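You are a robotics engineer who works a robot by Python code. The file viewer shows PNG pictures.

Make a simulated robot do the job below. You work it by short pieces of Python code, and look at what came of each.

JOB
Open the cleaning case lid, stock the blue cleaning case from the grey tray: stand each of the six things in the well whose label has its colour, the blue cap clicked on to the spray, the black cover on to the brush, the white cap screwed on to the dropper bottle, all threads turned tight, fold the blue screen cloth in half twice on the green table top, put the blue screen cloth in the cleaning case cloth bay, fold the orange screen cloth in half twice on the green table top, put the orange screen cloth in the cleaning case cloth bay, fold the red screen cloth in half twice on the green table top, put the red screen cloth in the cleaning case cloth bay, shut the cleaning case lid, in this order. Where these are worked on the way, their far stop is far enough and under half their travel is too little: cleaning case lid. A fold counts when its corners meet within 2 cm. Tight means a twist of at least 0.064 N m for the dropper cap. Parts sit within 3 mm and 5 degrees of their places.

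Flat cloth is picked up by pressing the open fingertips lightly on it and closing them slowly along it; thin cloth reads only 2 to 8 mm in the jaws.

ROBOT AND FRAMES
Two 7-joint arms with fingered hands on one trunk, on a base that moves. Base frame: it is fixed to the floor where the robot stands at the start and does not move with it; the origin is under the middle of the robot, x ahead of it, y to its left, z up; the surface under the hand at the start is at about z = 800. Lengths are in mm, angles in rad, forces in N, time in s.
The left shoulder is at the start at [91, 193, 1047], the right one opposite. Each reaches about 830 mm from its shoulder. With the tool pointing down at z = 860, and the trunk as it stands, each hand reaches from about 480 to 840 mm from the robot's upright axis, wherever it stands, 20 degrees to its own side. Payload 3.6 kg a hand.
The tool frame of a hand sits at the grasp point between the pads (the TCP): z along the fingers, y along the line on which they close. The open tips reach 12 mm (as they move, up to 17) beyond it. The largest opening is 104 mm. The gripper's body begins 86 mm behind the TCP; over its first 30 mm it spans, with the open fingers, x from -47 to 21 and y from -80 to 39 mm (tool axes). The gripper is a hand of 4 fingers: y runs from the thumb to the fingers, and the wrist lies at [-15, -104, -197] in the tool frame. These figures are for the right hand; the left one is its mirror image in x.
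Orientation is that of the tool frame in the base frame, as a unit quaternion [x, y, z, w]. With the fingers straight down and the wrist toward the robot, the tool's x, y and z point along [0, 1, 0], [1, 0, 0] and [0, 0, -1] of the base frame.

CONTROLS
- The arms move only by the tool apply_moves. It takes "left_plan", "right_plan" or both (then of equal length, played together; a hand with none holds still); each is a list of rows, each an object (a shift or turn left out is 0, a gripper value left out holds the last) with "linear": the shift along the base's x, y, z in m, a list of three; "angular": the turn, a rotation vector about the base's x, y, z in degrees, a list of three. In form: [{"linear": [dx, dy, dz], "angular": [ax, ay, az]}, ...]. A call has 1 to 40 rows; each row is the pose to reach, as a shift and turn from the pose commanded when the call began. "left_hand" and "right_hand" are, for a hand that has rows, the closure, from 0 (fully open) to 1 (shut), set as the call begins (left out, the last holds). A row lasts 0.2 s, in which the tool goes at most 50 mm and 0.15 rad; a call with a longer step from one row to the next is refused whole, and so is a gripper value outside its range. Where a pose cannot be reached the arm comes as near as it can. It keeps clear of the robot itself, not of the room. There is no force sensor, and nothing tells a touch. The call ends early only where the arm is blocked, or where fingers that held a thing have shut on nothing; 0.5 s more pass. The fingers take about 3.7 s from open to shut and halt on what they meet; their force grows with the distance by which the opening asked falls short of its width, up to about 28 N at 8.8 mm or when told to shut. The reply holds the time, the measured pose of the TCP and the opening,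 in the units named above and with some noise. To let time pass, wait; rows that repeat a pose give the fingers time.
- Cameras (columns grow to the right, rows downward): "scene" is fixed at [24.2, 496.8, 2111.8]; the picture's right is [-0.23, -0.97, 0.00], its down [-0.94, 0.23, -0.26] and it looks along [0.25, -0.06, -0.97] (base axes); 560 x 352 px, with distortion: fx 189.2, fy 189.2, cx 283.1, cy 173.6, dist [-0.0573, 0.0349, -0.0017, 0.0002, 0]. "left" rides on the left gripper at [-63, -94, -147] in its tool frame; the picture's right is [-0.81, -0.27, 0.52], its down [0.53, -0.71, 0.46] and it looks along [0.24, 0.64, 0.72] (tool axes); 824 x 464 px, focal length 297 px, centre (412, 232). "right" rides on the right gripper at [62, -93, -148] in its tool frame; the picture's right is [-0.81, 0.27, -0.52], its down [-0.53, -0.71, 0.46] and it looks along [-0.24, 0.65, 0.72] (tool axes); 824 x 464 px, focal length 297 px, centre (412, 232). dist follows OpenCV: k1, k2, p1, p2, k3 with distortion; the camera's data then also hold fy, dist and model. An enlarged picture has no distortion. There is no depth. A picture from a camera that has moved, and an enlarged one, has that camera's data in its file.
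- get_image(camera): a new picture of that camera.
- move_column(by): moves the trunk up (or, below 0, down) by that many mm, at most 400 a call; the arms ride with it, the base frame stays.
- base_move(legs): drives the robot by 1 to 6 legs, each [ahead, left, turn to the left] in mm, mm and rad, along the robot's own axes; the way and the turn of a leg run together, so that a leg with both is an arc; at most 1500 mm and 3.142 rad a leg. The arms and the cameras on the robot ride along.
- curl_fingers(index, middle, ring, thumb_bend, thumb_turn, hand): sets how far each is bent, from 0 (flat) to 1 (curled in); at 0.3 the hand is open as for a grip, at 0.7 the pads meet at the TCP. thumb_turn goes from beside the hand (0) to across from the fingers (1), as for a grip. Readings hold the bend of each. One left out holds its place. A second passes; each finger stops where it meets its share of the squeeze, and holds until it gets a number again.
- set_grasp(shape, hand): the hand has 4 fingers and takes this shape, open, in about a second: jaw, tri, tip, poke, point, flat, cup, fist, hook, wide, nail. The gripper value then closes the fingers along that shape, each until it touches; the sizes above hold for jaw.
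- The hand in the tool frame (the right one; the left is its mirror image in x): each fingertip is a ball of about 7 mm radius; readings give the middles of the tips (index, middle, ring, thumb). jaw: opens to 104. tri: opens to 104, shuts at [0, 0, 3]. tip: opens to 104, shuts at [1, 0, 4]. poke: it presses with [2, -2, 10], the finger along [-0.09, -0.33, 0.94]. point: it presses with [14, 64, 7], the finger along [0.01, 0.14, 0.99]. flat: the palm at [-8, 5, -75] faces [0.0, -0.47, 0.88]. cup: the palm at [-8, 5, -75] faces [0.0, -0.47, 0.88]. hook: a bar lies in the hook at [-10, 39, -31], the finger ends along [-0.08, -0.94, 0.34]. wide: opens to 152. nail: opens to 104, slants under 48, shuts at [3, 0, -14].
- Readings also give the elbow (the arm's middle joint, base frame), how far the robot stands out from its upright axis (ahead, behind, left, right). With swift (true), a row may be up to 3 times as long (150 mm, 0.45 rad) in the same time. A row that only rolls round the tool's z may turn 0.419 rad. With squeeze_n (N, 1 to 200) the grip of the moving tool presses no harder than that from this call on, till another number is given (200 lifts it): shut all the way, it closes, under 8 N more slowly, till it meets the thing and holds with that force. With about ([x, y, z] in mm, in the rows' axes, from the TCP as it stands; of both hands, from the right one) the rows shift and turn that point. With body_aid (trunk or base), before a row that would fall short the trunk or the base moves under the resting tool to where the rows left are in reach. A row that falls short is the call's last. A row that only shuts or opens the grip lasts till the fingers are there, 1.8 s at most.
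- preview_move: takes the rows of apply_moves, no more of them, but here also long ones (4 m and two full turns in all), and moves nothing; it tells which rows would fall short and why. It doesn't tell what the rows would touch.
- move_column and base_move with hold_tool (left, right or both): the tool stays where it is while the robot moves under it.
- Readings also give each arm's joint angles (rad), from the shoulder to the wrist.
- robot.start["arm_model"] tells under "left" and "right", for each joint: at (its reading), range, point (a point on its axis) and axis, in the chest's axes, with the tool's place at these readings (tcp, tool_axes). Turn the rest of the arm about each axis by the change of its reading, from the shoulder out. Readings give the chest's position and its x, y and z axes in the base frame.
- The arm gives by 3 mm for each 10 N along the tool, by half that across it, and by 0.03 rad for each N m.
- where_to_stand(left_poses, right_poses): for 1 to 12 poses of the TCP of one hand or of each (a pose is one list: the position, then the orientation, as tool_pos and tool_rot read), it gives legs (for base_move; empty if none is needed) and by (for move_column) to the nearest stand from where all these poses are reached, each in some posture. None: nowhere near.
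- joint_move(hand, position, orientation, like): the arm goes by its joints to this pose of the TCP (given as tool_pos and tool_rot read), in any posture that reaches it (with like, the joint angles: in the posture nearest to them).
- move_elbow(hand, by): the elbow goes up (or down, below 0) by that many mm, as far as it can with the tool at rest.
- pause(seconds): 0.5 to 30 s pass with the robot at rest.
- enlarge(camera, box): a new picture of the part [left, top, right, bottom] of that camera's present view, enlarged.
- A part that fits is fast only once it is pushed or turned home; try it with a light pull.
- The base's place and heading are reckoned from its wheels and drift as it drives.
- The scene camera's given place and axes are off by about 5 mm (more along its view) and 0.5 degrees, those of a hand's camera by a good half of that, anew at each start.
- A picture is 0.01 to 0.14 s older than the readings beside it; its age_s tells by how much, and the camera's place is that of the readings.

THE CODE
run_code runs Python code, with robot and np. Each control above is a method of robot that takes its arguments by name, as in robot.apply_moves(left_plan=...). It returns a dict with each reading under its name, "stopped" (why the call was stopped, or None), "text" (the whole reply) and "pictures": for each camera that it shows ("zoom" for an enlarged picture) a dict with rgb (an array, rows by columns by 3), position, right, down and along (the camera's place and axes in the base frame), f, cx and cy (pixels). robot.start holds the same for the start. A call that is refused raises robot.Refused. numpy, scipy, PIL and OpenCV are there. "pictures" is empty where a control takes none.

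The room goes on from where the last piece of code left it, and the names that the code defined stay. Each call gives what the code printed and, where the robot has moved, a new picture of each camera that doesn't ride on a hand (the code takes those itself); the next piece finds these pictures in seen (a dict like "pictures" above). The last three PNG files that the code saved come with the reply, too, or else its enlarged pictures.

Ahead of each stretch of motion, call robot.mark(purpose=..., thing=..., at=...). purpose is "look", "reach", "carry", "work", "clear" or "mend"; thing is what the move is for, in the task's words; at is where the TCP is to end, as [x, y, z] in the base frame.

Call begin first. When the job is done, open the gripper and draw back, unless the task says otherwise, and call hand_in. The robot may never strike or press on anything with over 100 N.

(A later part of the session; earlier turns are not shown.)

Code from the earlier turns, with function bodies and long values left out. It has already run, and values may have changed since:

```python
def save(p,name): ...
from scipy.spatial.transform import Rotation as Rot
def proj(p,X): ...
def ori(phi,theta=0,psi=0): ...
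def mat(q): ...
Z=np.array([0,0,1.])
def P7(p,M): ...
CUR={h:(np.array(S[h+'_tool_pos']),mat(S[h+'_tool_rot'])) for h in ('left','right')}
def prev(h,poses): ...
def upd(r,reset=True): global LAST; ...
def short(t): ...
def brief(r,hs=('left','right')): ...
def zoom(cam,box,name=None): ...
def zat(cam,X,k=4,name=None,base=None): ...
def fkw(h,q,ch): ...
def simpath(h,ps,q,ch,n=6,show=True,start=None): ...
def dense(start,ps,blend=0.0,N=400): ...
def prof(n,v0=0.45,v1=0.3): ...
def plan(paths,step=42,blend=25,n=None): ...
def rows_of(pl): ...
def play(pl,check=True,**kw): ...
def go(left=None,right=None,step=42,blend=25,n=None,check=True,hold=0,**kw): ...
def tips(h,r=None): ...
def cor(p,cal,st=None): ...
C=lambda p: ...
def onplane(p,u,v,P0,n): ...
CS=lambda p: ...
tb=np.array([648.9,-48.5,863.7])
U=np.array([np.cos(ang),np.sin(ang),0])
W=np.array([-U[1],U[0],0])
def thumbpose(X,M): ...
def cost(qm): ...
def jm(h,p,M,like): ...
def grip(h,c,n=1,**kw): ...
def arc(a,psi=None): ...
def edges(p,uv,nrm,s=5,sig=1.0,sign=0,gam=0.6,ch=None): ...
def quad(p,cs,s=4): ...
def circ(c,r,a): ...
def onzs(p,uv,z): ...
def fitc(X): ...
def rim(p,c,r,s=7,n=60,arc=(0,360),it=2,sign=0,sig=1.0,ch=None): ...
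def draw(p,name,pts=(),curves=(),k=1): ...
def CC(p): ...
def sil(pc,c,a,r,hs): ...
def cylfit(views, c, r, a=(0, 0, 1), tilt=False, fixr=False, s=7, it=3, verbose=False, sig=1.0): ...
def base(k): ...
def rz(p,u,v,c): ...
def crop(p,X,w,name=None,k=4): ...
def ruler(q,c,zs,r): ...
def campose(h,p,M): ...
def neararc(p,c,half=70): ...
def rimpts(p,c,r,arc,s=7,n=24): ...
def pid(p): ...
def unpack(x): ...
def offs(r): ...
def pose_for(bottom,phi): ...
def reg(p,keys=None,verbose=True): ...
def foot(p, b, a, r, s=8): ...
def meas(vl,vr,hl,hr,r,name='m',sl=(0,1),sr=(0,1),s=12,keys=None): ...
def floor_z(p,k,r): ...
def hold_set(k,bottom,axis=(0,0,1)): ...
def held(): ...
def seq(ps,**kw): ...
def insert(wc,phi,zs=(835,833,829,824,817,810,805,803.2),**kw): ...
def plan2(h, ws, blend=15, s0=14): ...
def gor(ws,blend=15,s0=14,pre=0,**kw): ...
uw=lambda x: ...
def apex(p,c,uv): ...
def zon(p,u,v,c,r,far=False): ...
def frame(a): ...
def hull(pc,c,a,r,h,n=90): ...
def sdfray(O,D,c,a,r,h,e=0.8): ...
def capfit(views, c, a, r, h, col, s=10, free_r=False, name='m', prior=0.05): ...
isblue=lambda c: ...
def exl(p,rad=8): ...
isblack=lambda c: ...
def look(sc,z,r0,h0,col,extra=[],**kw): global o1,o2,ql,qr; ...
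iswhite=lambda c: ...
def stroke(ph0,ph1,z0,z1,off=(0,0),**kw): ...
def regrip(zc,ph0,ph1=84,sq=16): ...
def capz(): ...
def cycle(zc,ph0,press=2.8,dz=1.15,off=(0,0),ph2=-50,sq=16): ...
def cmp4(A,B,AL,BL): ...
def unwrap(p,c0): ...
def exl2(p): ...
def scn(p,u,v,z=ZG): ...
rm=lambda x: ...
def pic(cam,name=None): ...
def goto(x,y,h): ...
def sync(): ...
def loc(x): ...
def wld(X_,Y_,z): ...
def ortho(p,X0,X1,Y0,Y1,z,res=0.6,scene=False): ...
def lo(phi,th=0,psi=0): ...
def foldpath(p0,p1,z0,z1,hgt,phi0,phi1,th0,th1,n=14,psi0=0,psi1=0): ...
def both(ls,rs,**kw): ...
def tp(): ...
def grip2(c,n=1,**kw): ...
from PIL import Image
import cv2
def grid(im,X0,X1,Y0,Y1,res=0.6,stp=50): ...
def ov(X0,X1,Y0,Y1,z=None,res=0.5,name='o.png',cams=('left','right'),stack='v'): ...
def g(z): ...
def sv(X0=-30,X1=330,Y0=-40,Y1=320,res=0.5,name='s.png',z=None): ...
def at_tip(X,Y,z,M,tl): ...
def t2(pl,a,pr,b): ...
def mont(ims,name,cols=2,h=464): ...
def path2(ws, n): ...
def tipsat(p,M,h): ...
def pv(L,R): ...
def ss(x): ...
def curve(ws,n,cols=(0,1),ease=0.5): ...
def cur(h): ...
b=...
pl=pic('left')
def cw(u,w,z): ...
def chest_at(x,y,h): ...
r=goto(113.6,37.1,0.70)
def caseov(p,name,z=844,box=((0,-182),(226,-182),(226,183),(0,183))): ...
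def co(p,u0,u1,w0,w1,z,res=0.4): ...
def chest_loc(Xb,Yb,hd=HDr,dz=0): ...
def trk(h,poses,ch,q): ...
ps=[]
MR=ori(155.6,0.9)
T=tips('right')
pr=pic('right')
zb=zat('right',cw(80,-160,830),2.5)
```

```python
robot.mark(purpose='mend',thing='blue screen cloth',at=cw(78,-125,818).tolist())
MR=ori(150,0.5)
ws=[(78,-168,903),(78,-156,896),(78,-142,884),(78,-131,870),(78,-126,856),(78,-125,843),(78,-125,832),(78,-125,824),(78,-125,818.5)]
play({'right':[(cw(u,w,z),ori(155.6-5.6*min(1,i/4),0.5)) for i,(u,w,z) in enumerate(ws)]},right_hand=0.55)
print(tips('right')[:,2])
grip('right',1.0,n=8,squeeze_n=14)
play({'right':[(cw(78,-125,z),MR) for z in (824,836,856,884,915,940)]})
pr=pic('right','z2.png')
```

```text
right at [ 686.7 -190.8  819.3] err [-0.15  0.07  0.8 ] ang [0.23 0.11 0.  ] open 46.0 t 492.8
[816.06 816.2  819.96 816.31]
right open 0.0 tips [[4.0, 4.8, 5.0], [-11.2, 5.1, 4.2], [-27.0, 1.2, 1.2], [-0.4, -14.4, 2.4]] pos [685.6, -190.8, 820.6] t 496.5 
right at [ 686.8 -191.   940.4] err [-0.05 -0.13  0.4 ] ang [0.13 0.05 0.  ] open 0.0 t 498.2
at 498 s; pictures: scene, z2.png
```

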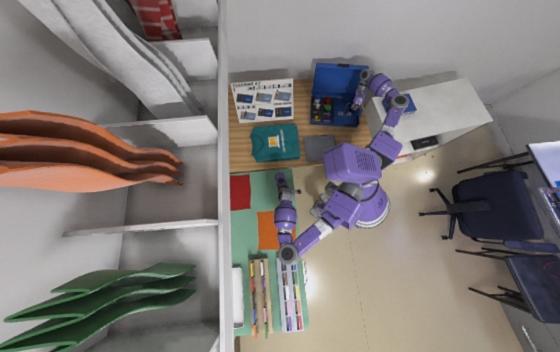

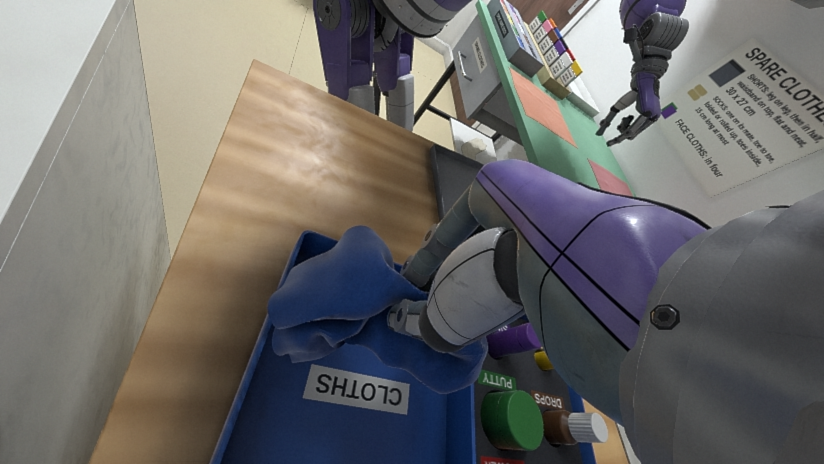

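```python
robot.mark(purpose='mend',thing='blue screen cloth',at=wld(120,140,1100).tolist())
Q=curve([(687,-191,940,150,0.5),(675,-190,1030,138,3),(620,-150,1095,112,10),(560,-30,1110,88,15),(520,130,1110,70,15)],20,cols=(0,1,2))
play({'right':[(np.array(q[:3]),ori(q[3],q[4])) for q in Q]})
b=wld(-355,280,0)
r=goto(b[0],b[1],np.radians(81))
for h in ('left','right'): CUR[h]=(np.array(r[h+'_tool_pos'],float),mat(r[h+'_tool_rot']));print(h,cur(h))
sync()
pl=pic('left');pr=pic('right');mont([pl,pr],'z2.png',1)
```

```text
NOT RUN: right hand would fall short: row 17, 18, 19, 20 (row 17: joint 4 at its end (1 is at the shoulder); short by 12.0 mm and 0.017 rad; the last pose is in reach with the trunk moved by -100.0 mm; with body_aid the robot looks for a place from which the rows are in reach)
right fingertips at the last pose, as now bent (base frame): [[518.0, 137.0, 1106.0], [532.0, 132.0, 1107.0], [545.0, 121.0, 1109.0], [517.0, 118.0, 1103.0]]
Traceback (most recent call last):
  File "code209", line 3, in <module>
    play({'right':[(np.array(q[:3]),ori(q[3],q[4])) for q in Q]})
    ~~~~^^^^^^^^^^^^^^^^^^^^^^^^^^^^^^^^^^^^^^^^^^^^^^^^^^^^^^^^^
  File "code22", line 36, in play
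    if 'fall short' in t: print('NOT RUN:',t[:700]);raise RuntimeError('preview')
                                                    ^^^^^^^^^^^^^^^^^^^^^^^^^^^^^
RuntimeError: preview
at 499 s; pictures: scene
```

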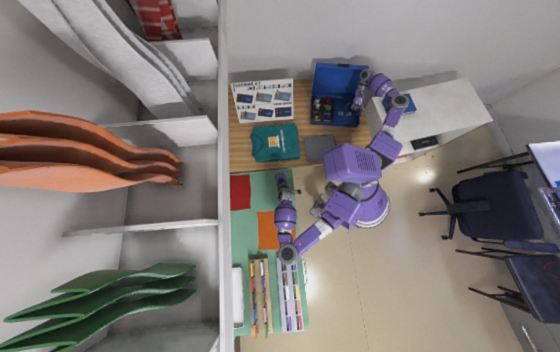

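```python
Q=curve([(687,-191,940,150,0.5),(678,-190,1030,138,2),(635,-150,1088,114,5),(600,-20,1100,90,6),(585,160,1100,68,6)],21,cols=(0,1,2))
play({'right':[(np.array(q[:3]),ori(q[3],q[4])) for q in Q]})
b=wld(-355,270,0)
r=goto(b[0],b[1],np.radians(81))
for h in ('left','right'): CUR[h]=(np.array(r[h+'_tool_pos'],float),mat(r[h+'_tool_rot']));print(h,cur(h))
sync()
pl=pic('left');pr=pic('right');mont([pl,pr],'z2.png',1)
```

```text
Traceback (most recent call last):
  File "code210", line 2, in <module>
    play({'right':[(np.array(q[:3]),ori(q[3],q[4])) for q in Q]})
    ~~~~^^^^^^^^^^^^^^^^^^^^^^^^^^^^^^^^^^^^^^^^^^^^^^^^^^^^^^^^^
  File "code22", line 37, in play
    r=robot.apply_moves(**rw,**kw);upd(r,False)
Refused: row 7 steps farther than a row can; nothing moved
at 499 s; pictures: scene
```

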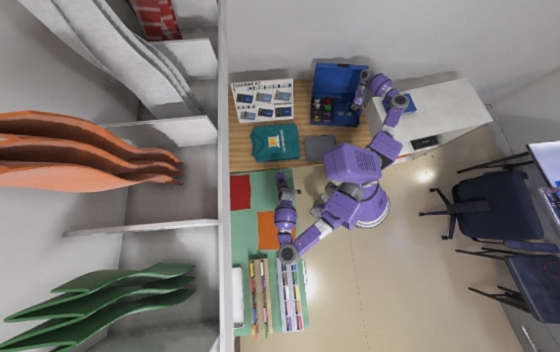

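```python
_play0=play
def play(pl,check=True,**kw):
    hs=list(pl);n=len(pl[hs[0]]);out={h:[] for h in hs};pv_={h:CUR[h] for h in hs}
    for i in range(n):
        k=1
        for h in hs:
            p,M=pl[h][i];k=max(k,int(np.ceil(np.linalg.norm(np.array(p)-pv_[h][0])/48)),int(np.ceil(np.linalg.norm(Rot.from_matrix(M@pv_[h][1].T).as_rotvec())/0.145)))
        for h in hs:
            p,M=pl[h][i];p0,M0=pv_[h];rv=Rot.from_matrix(M@M0.T).as_rotvec()
            for j in range(1,k+1): out[h].append((p0+(np.array(p)-p0)*j/k,Rot.from_rotvec(rv*j/k).as_matrix()@M0))
            pv_[h]=(np.array(p,float),M)
    return _play0(out,check,**kw)
Q=curve([(687,-191,940,150,0.5),(678,-190,1030,134,2),(635,-150,1088,118,5),(600,-20,1100,94,6),(585,160,1100,68,6)],21,cols=(0,1,2))
play({'right':[(np.array(q[:3]),ori(q[3],q[4])) for q in Q]})
b=wld(-355,270,0)
r=goto(b[0],b[1],np.radians(81))
for h in ('left','right'): CUR[h]=(np.array(r[h+'_tool_pos'],float),mat(r[h+'_tool_rot']));print(h,cur(h))
sync()
pl=pic('left');pr=pic('right');mont([pl,pr],'z2.png',1)
```

```text
right at [ 585.   160.4 1099.6] err [-0.   0.4 -0.4] ang [-0.17 -0.08 -0.18] open 0.0 t 503.1
base [75.6, 36.6, 1.391] None [81.3, 84.3, 1202.0] [0.1583, 0.8848, -0.4382] t 505.6
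left [ 64.18 437.32 930.5 ]
right [  83.08   39.28 1099.9 ]
left moved since [-0.4 -0.1 -0.2]
right moved since [-0.9  0.4 -0. ]
at 506 s; pictures: scene, z2.png
```

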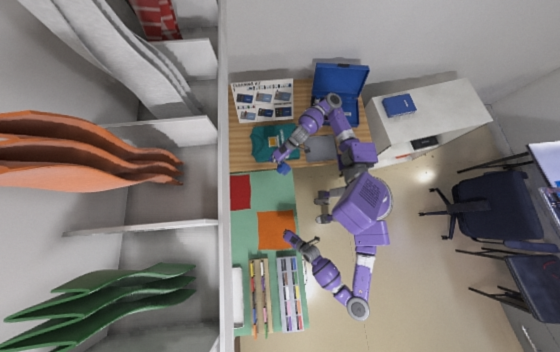

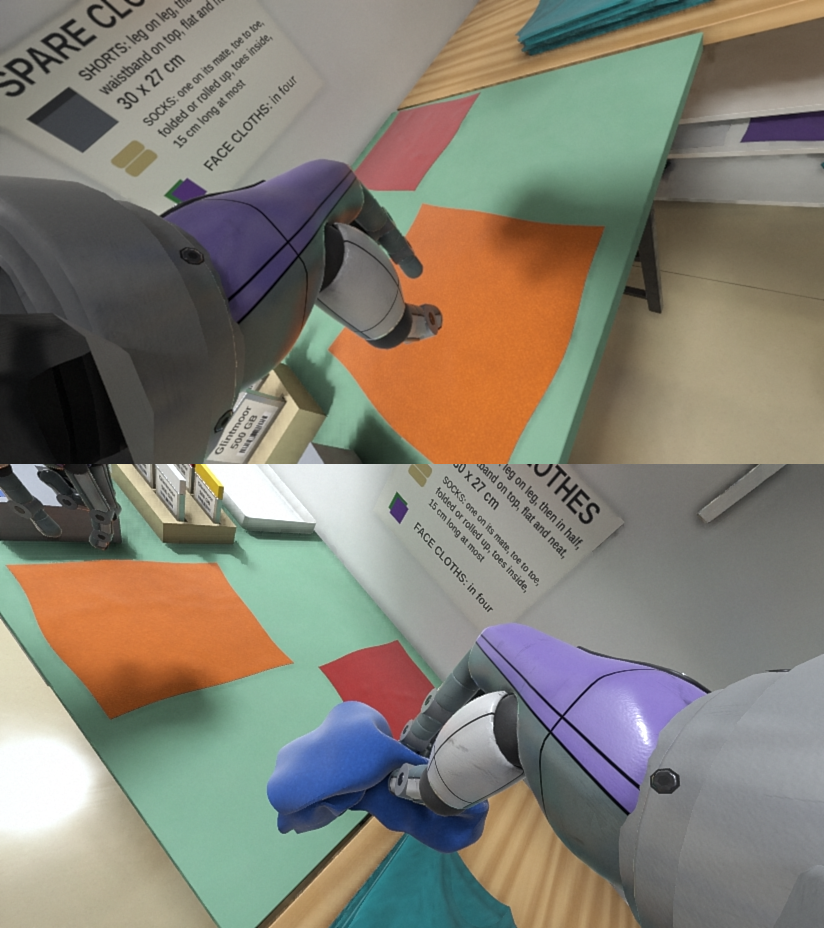

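```python
M0=CUR['right'][1];f0=np.degrees(np.arctan2(M0[1,1],M0[0,1]))-81;print(f0)
Q=curve([(83,39,1100,f0,6),(105,80,1060,f0-2,4),(130,125,990,f0-5,2)],7,cols=(0,1,2))
play({'right':[(wld(*q[:3]),lo(q[3],q[4])) for q in Q]})
P=ov(-30,340,-30,330,z=800,res=0.5,stack='h')
zc=zat('left',wld(130,125,930),3.5);zd=zat('right',wld(130,125,930),2)
mont([zc,zd],'z1.png',1)
```

```text
25.850815098753884
right at [290.8 494.8 989.6] err [ 0.92 -0.15 -0.4 ] ang [ 0.18  0.04 -0.03] open 0.0 t 507.6
at 508 s; pictures: scene, o.png, z1.png
```

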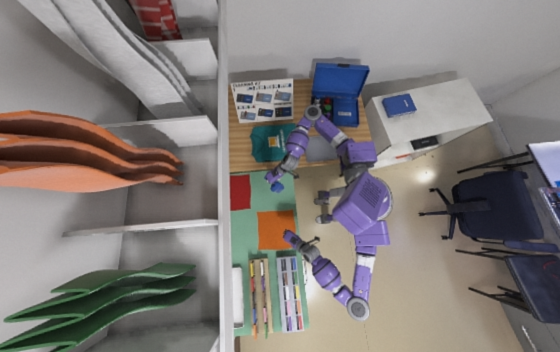

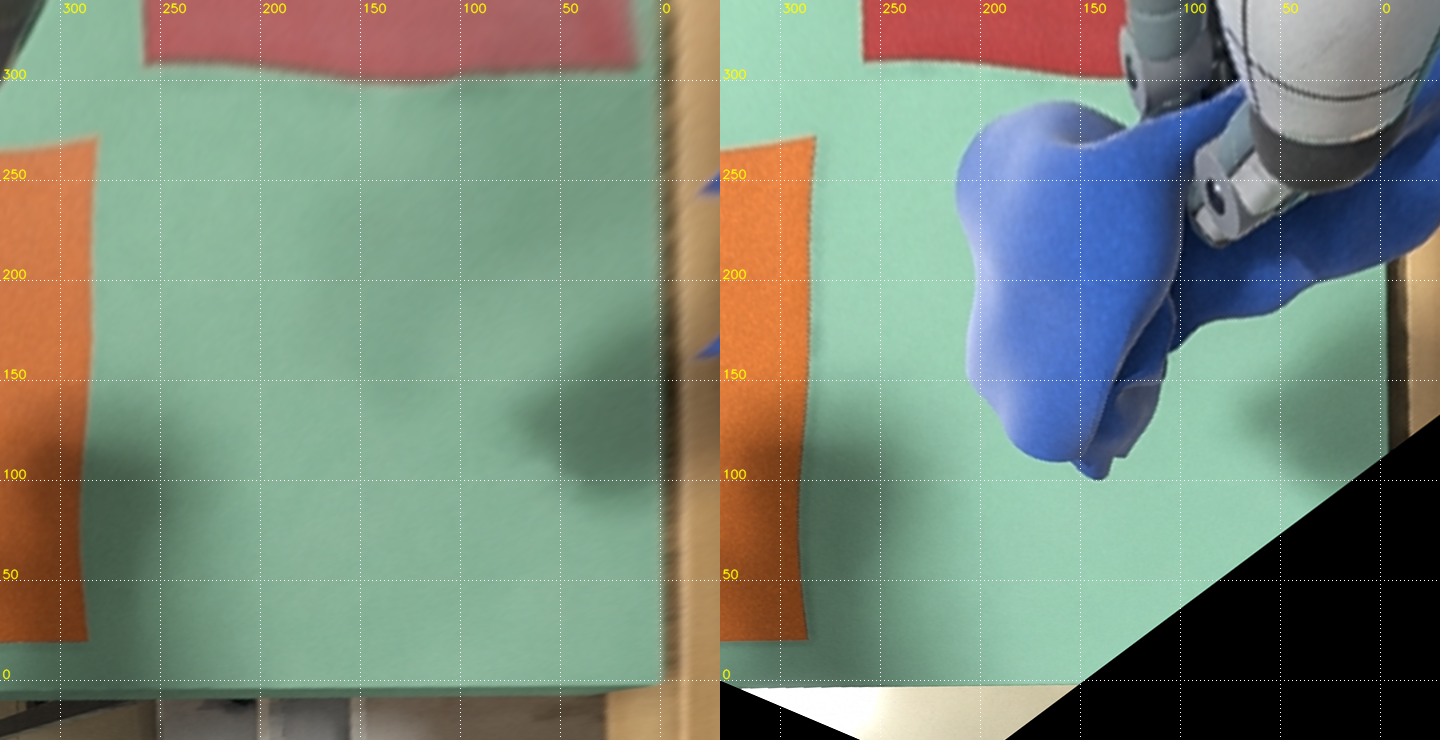

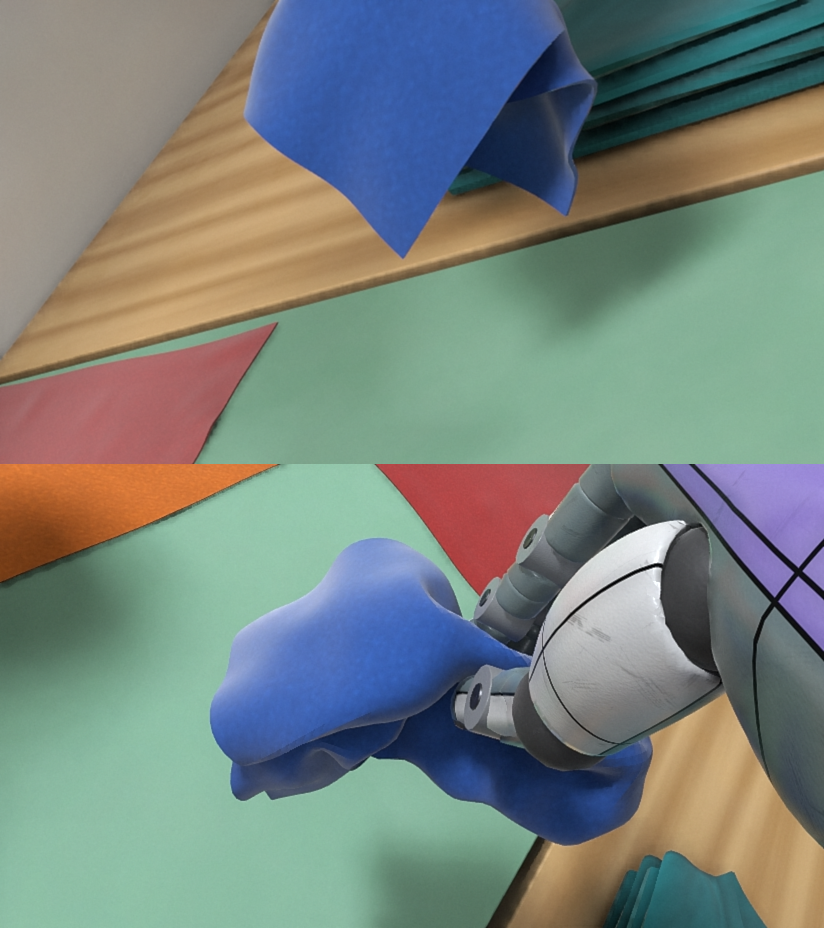

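```python
Q=curve([(130,125,990),(130,150,935),(130,152,895),(130,132,868),(130,100,843),(130,78,832)],12,cols=(0,1,2))
play({'right':[(wld(*q[:3]),lo(20.8,2)) for q in Q]})
r=robot.set_grasp(shape='jaw',hand='left');upd(r,False)
P=ov(0,280,-20,280,z=802,res=0.4,stack='h')
zc=zat('left',wld(130,130,810),3.0);zd=zat('right',wld(130,130,810),1.6)
mont([zc,zd],'z1.png',1)
```

```text
right at [336.9 487.8 832.2] err [0.6 0.2 0.2] ang [0.29 0.17 0.15] open 0.0 t 510.6
at 512 s; pictures: scene, o.png, z1.png
```

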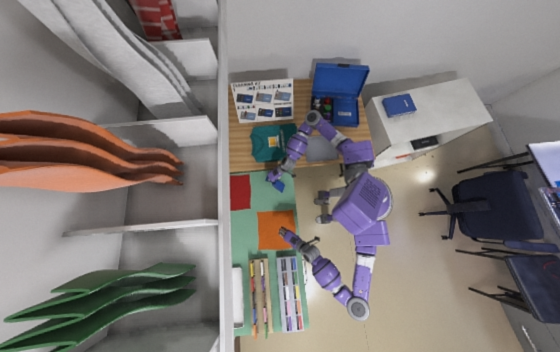

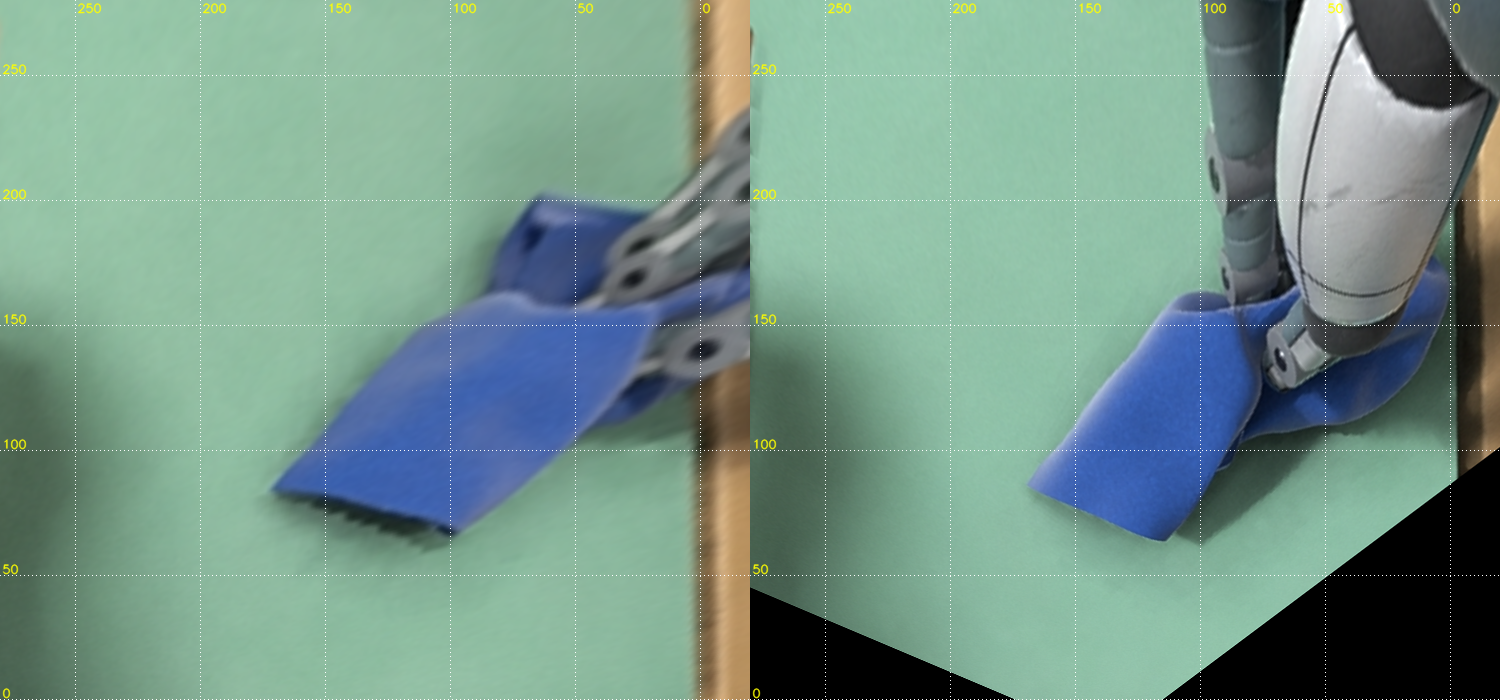

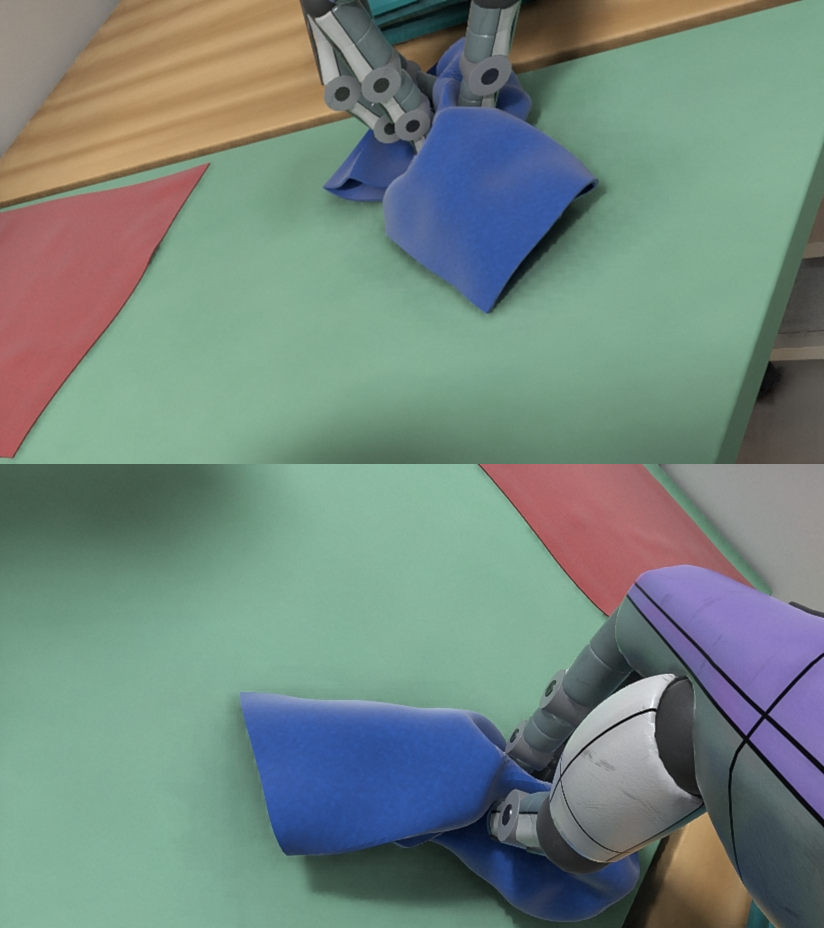

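```python
play({'right':[(wld(130,78,z),lo(20.8,2)) for z in (832,832,833,836,842)]},right_hand=0.62)
a0=cur('left');M0=CUR['left'][1];fl=np.degrees(np.arctan2(M0[1,1],M0[0,1]))-81;print(fl)
a1=np.array([91,140,832.]);b0=cur('right');b1=np.array([150,-40,960.])
L=[];R=[]
for s in np.linspace(0,1,14)[1:]:
    e=ss((s-0.05)/0.95);er=ss(s/0.6)
    L.append((wld(*(a0+(a1-a0)*np.array([e,e,ss((s-0.3)/0.7)]))),lo(fl+(-72-fl)*e,10-9*e)))
    R.append((wld(*(b0+(b1-b0)*np.array([er,ss((s-0.12)/0.5),er]))),lo(20.8+10*er,2+6*er)))
both(L,R,left_hand=0.72)
tp()
P=ov(0,280,-20,280,z=802,res=0.4,stack='h')
zc=zat('left',wld(95,140,805),2.0);zd=zat('right',wld(110,130,810),2.5)
mont([zc,zd],'z1.png',1)
```

```text
right at [336.4 487.6 842.4] err [ 0.1 -0.   0.4] ang [0.19 0.04 0.15] open 40.3 t 514.0
-39.35496568395544
left at [268.8 459.2 832.4] err [-0.16  0.42  0.4 ] ang [ 0.01 -0.06  0.01] open 29.9 t 517.2
right at [456.4 488.6 959.9] err [ 0.43 -0.3  -0.1 ] ang [-0.06 -0.02 -0.19] open 40.3 t 517.2
left [[92.4, 117.1, 828.3], [108.9, 122.7, 828.7], [84.9, 161.4, 829.5]]
right [[170.8, -21.2, 960.8], [178.5, -35.9, 959.8], [126.7, -54.2, 953.5]]
at 517 s; pictures: scene, o.png, z1.png
```

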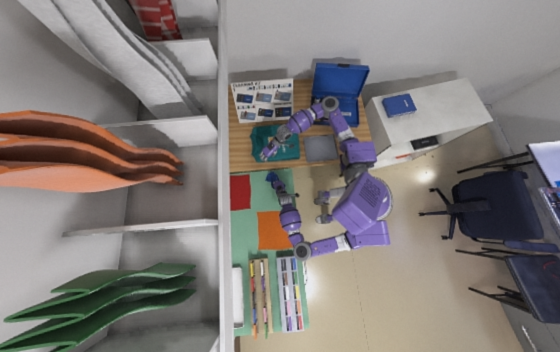

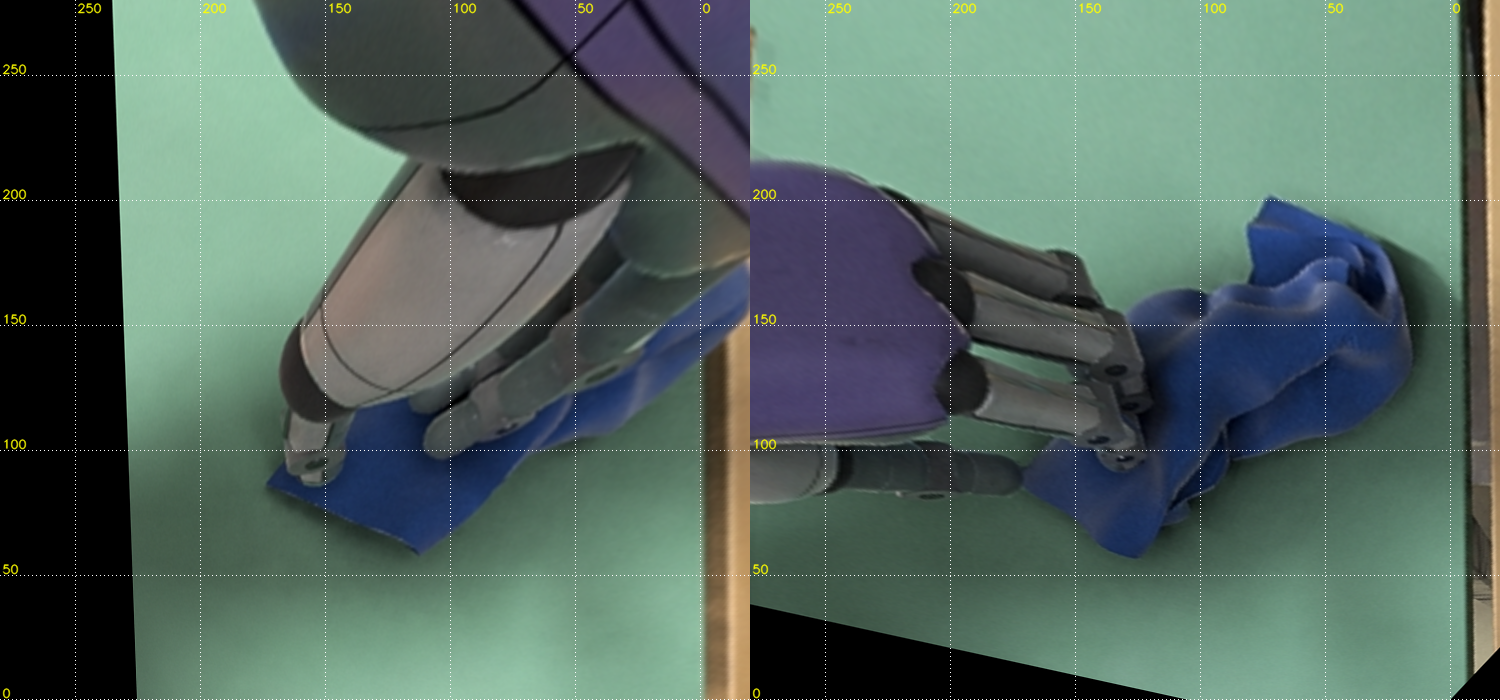

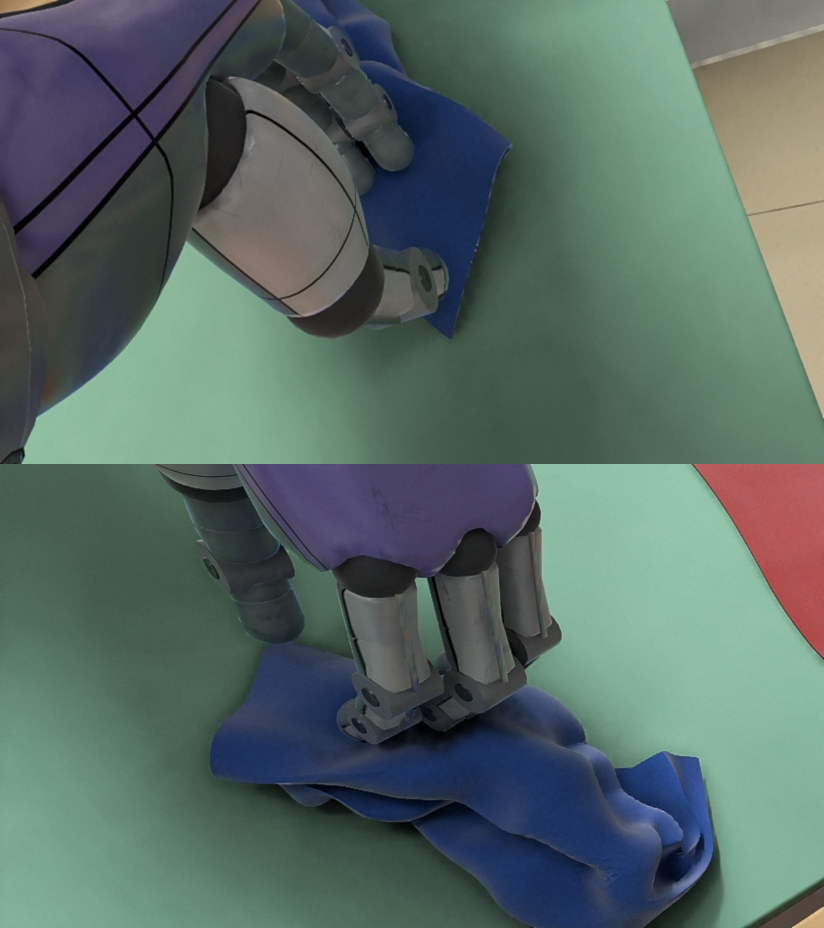

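```python
import inspect
print(cur('left'),cur('right'))
```

```text
[ 91. 140. 832.] [150. -40. 960.]
at 517 s; pictures: none, as the robot has not moved
```

```python
pl_=pic('left');pr_=pic('right')
Image.fromarray(np.vstack([pl_['rgb'],pr_['rgb']])).save('a.png')
sv(-60,340,-40,330,res=0.5,name='s.png')
P=ov(0,300,-20,260,res=0.5,name='o.png',stack='h')
```

```text
at 517 s; pictures: a.png, s.png, o.png
```

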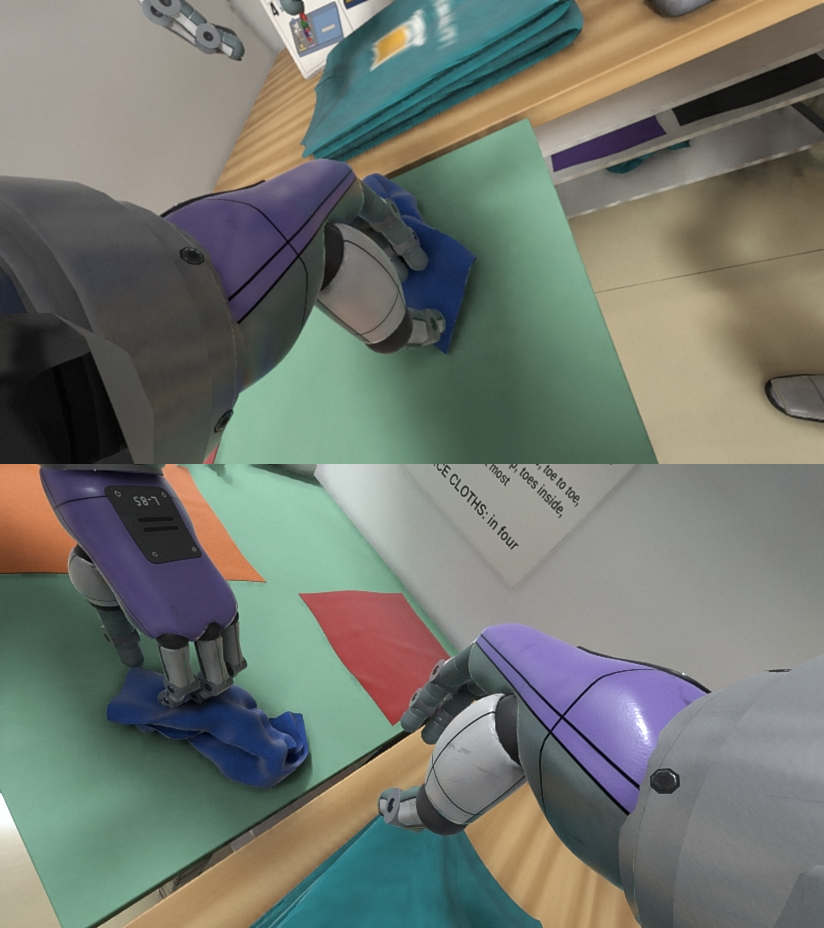

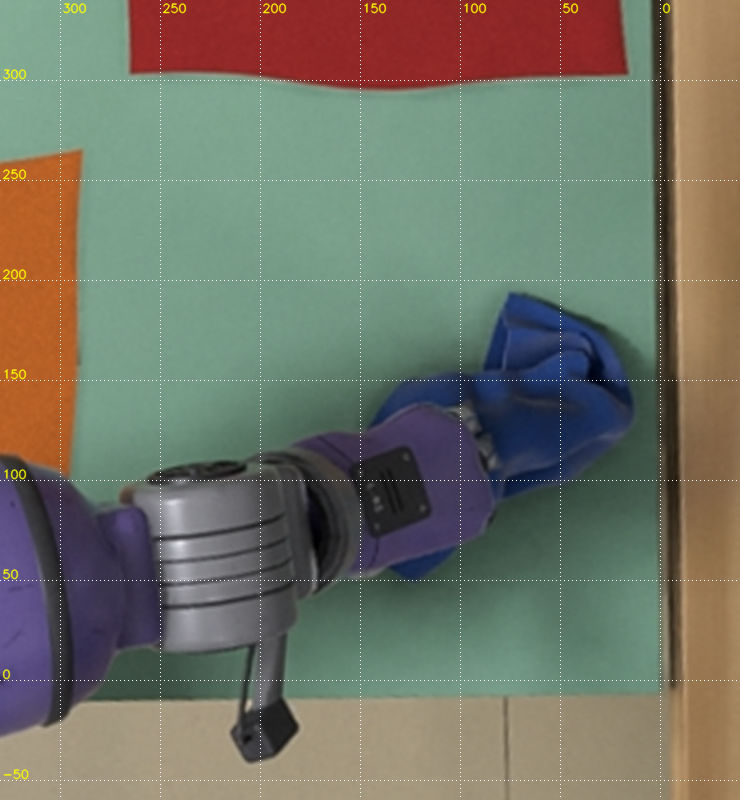

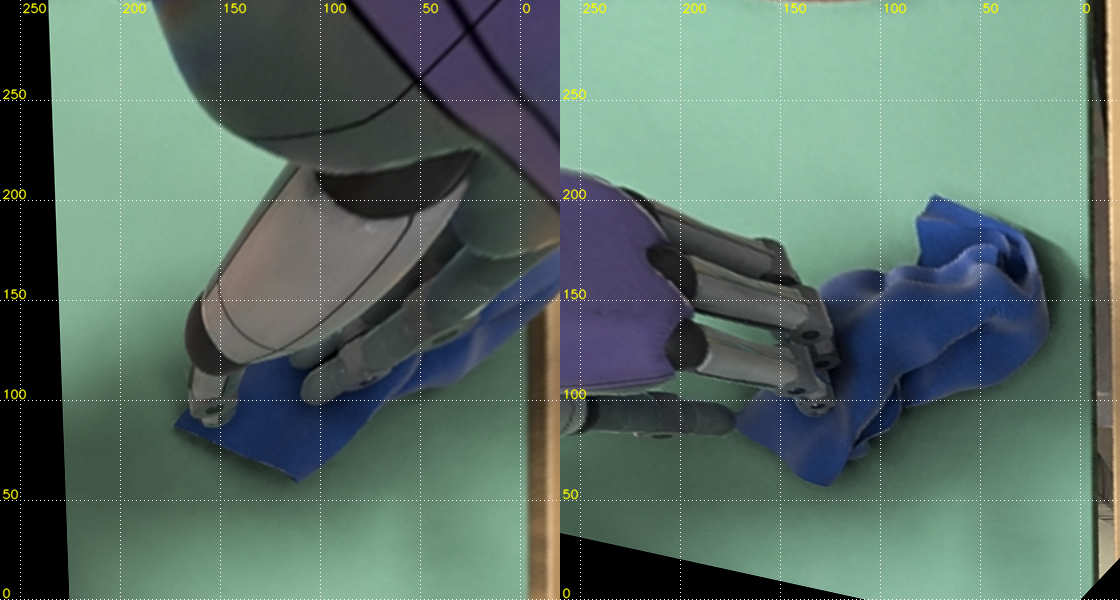

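```python
a=zat('left',wld(85,135,803),4);b=zat('right',wld(90,125,805),4);c=zat('right',wld(150,60,815),4)
mont([a,b,c],'a.png',cols=1)
```

```text
at 517 s; pictures: a.png
```

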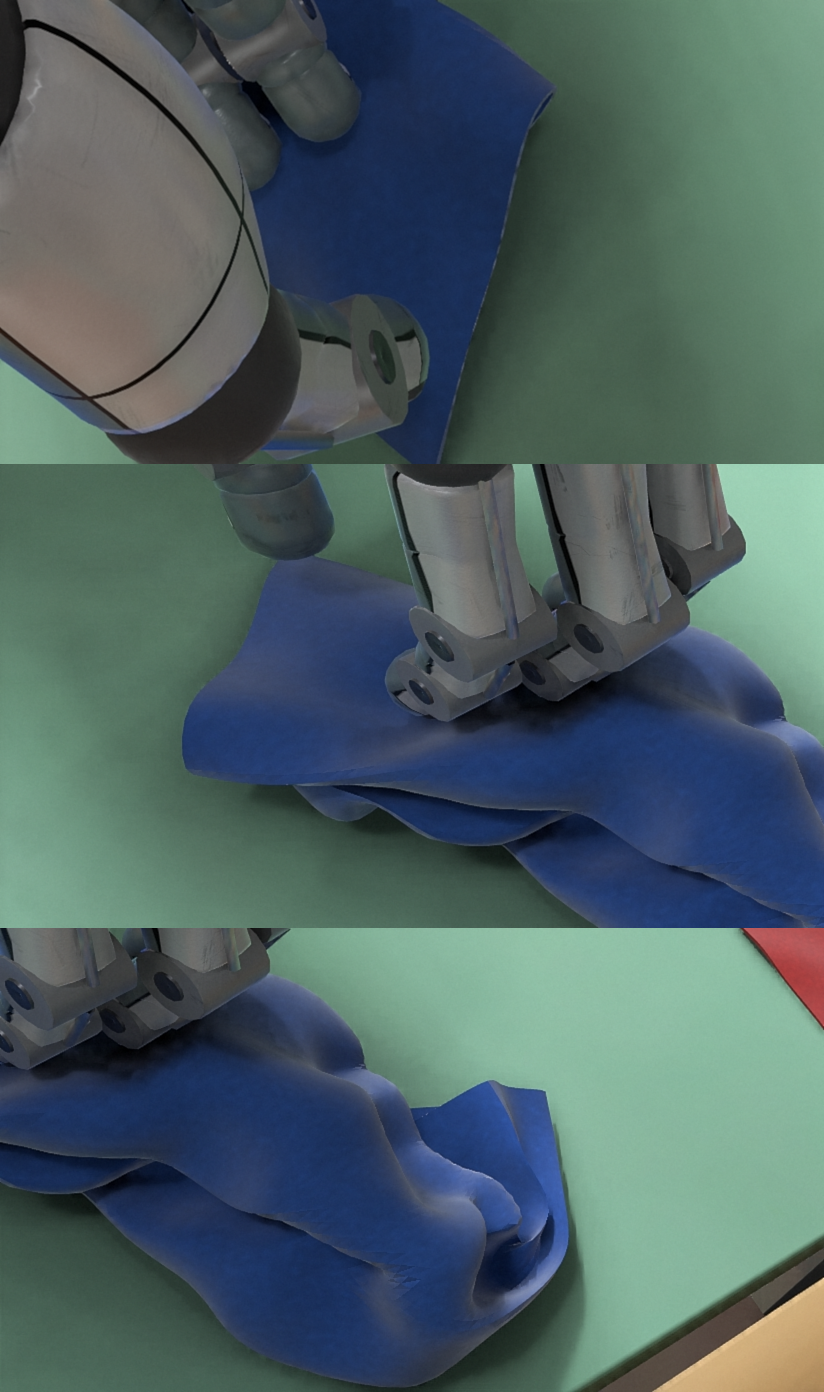

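```python
robot.mark(purpose='mend',thing='blue screen cloth',at=wld(93,140,810).tolist())
M=lo(-72,2.5)
r=play({'left':[(wld(93,140,822),M),(wld(93.5,140,814),M),(wld(93.5,140,810.3),M)]})
tp()
r=grip('left',1.0,2,squeeze_n=14)
tp()
r=play({'left':[(wld(93.5,140,818),M),(wld(93.5,140,835),M),(wld(94,139,860),M)]})
a=zat('left',CUR['left'][0],3);b=zat('right',CUR['left'][0]-Z*20,3)
mont([a,b],'a.png',cols=1)
```

```text
left at [270.2 461.8 814.6] err [0.85 0.55 4.3 ] ang [-0.   -0.43  0.01] open 30.2 t 518.1
left [[94.7, 116.6, 812.0], [111.0, 122.7, 811.6], [87.7, 160.3, 811.0]]
right [[170.3, -20.9, 961.0], [178.0, -35.7, 960.1], [126.2, -54.0, 953.8]]
left open 0.0 tips [[-6.3, 15.2, 2.5], [11.4, 5.2, 5.6], [28.1, 3.9, -0.1], [-1.8, -3.5, 3.3]] pos [270.7, 462.5, 815.1] t 520.7 
left [[93.7, 122.4, 813.4], [107.5, 137.2, 809.8], [92.2, 141.5, 811.6]]
right [[170.5, -21.0, 960.9], [178.2, -35.7, 959.9], [126.4, -54.1, 953.6]]
left at [270.2 461.3 860.1] err [-0.22 -0.29  0.1 ] ang [-0.13  0.13  0.08] open 0.0 t 521.8
at 522 s; pictures: scene, a.png
```

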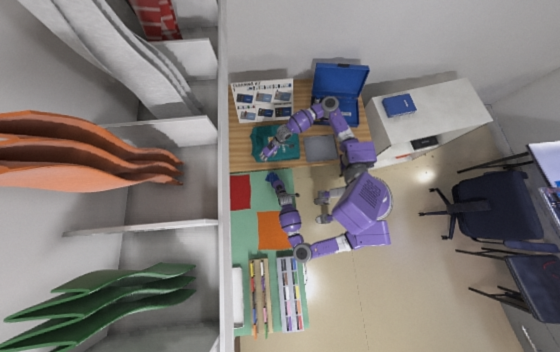

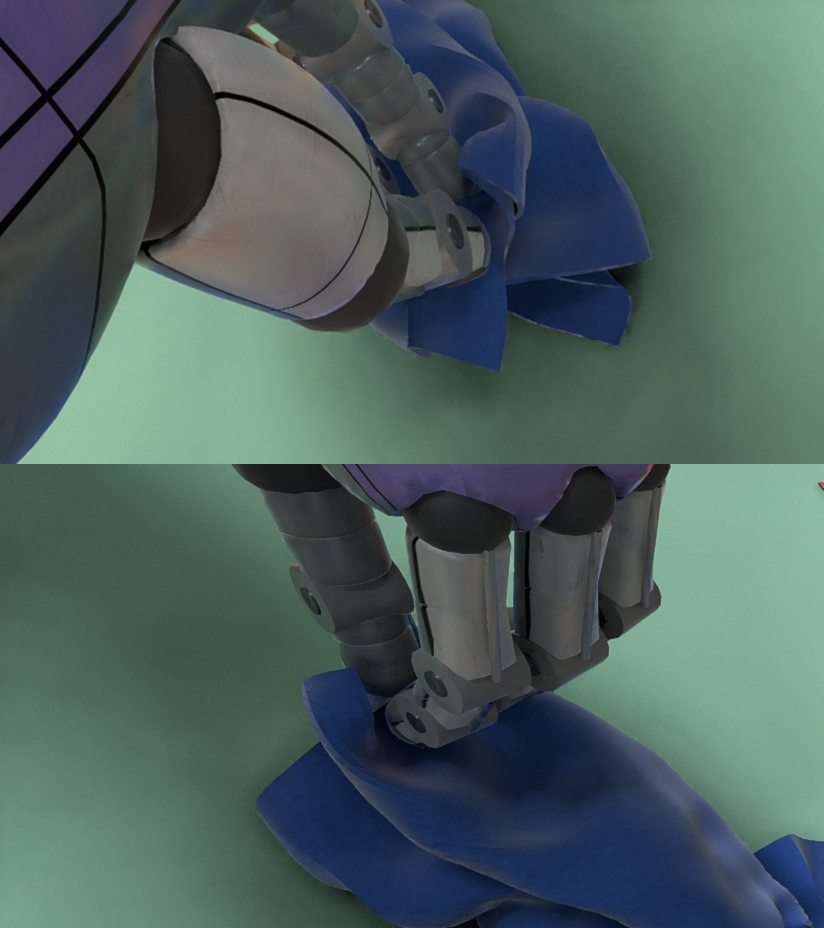

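```python
robot.mark(purpose='mend',thing='blue screen cloth',at=wld(130,190,1150).tolist())
n=14
Lw=curve([[94,139,860,-72,2.5],[105,135,950,-70,10],[120,150,1060,-65,25],[130,190,1150,-60,35]],n,cols=(0,1,2))
Rw=curve([[150,-40,960,30.8,8],[120,-30,965,45,25],[90,-10,975,60,45]],n,cols=(0,1,2))
L=[(wld(*w[:3]),lo(w[3],w[4])) for w in Lw];R=[(wld(*w[:3]),lo(w[3],w[4])) for w in Rw]
pv(L,R)
```

```text
every row is in reach
left fingertips at the last pose, as now bent (base frame): [[240.0, 504.0, 1156.0], [228.0, 518.0, 1148.0], [219.0, 533.0, 1152.0], [226.0, 503.0, 1147.0]]
right fingertips at the last pose, as now bent (base frame): [[397.0, 443.0, 991.0], [408.0, 456.0, 991.0], [420.0, 467.0, 994.0], [431.0, 423.0, 954.0]]
at 522 s; pictures: scene
```

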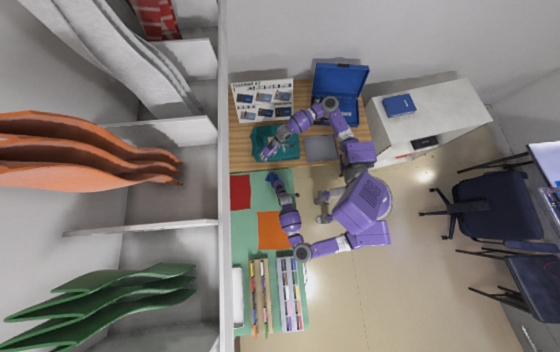

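```python
r=both(L,R)
print(r['left_elbow'],r['right_elbow'] if 'right_elbow' in r else r.keys())
pl_=pic('left');pr_=pic('right')
Image.fromarray(np.vstack([pl_['rgb'],pr_['rgb']])).save('a.png')
b=zat('right',wld(130,190,980),1.6);save(b,'b.png')
```

```text
left at [ 225.9  505.5 1150.6] err [0.22 0.38 0.6 ] ang [-0.09  0.09  0.07] open 0.0 t 526.9
right at [417.3 434.  974.9] err [ 0.34 -0.33 -0.1 ] ang [-0.1   0.2   0.16] open 40.0 t 526.9
[-239.0, 418.0, 1165.0] [514.0, 37.0, 994.0]
at 528 s; pictures: scene, a.png, b.png
```

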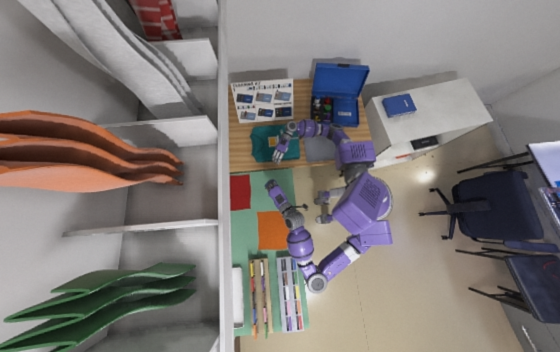

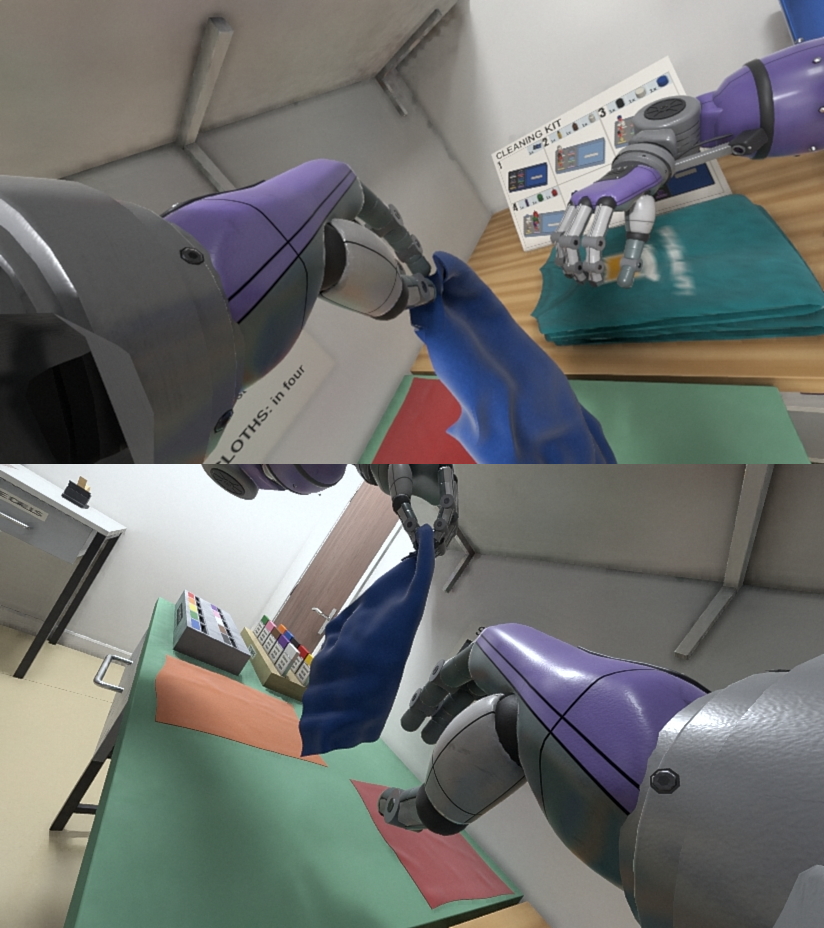

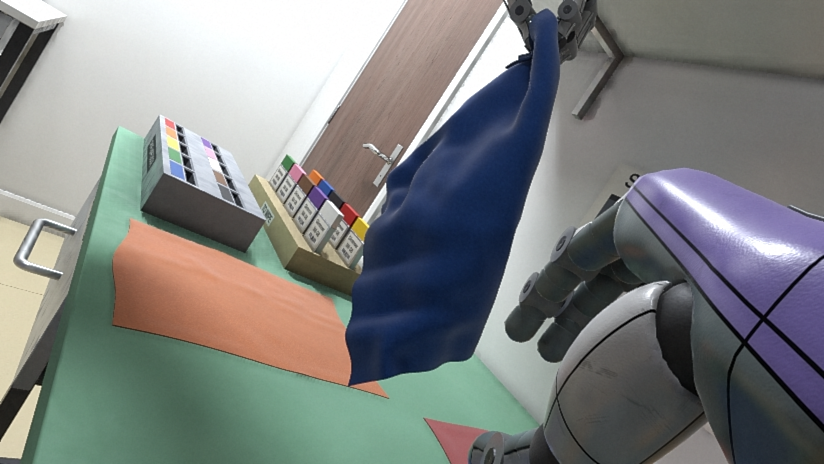

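```python
zr=zoom('right',[180,50,580,320]);zr2=zoom('right',[250,130,450,243]);zl=zoom('left',[330,220,764,464]);zs=zoom('scene',[240,160,320,210])
def upright(p,f=900,W=700,H=900,tgt=None,scene=False):
    pc=p if scene else C(p)
    a=tgt-pc['position'];a/=np.linalg.norm(a);rt=np.cross(a,Z);rt/=np.linalg.norm(rt);dn=np.cross(a,rt)
    uu,vv=np.meshgrid(np.arange(W)-W/2,np.arange(H)-H/2)
    D=a+uu[...,None]/f*rt+vv[...,None]/f*dn
    uv=proj(pc,(pc['position']+D*300).reshape(-1,3)).reshape(H,W,2).astype(np.float32)-.5
    im=cv2.remap(p['rgb'],uv[...,0],uv[...,1],cv2.INTER_CUBIC)
    return dict(rgb=im,position=pc['position'],right=rt,down=dn,along=a,f=f,cx=W/2,cy=H/2)
def gam(im,g_=0.6): return (255*(im/255.)**g_).astype(np.uint8)
ur=upright(zr,f=900,W=600,H=900,tgt=wld(130,190,990))
ul=upright(zl,f=700,W=600,H=900,tgt=wld(130,190,1020))
Image.fromarray(gam(np.hstack([ur['rgb'],ul['rgb']]))).save('a.png')
Image.fromarray(gam(zs['rgb'])).save('b.png')
print(loc(ur['position']),ur['position'][2],loc(ul['position']),ul['position'][2])
```

```text
[ -47.43 -124.16] 1016.911088271653 [ -6.46 299.88] 1222.3469319257545
at 532 s; pictures: a.png, b.png
```

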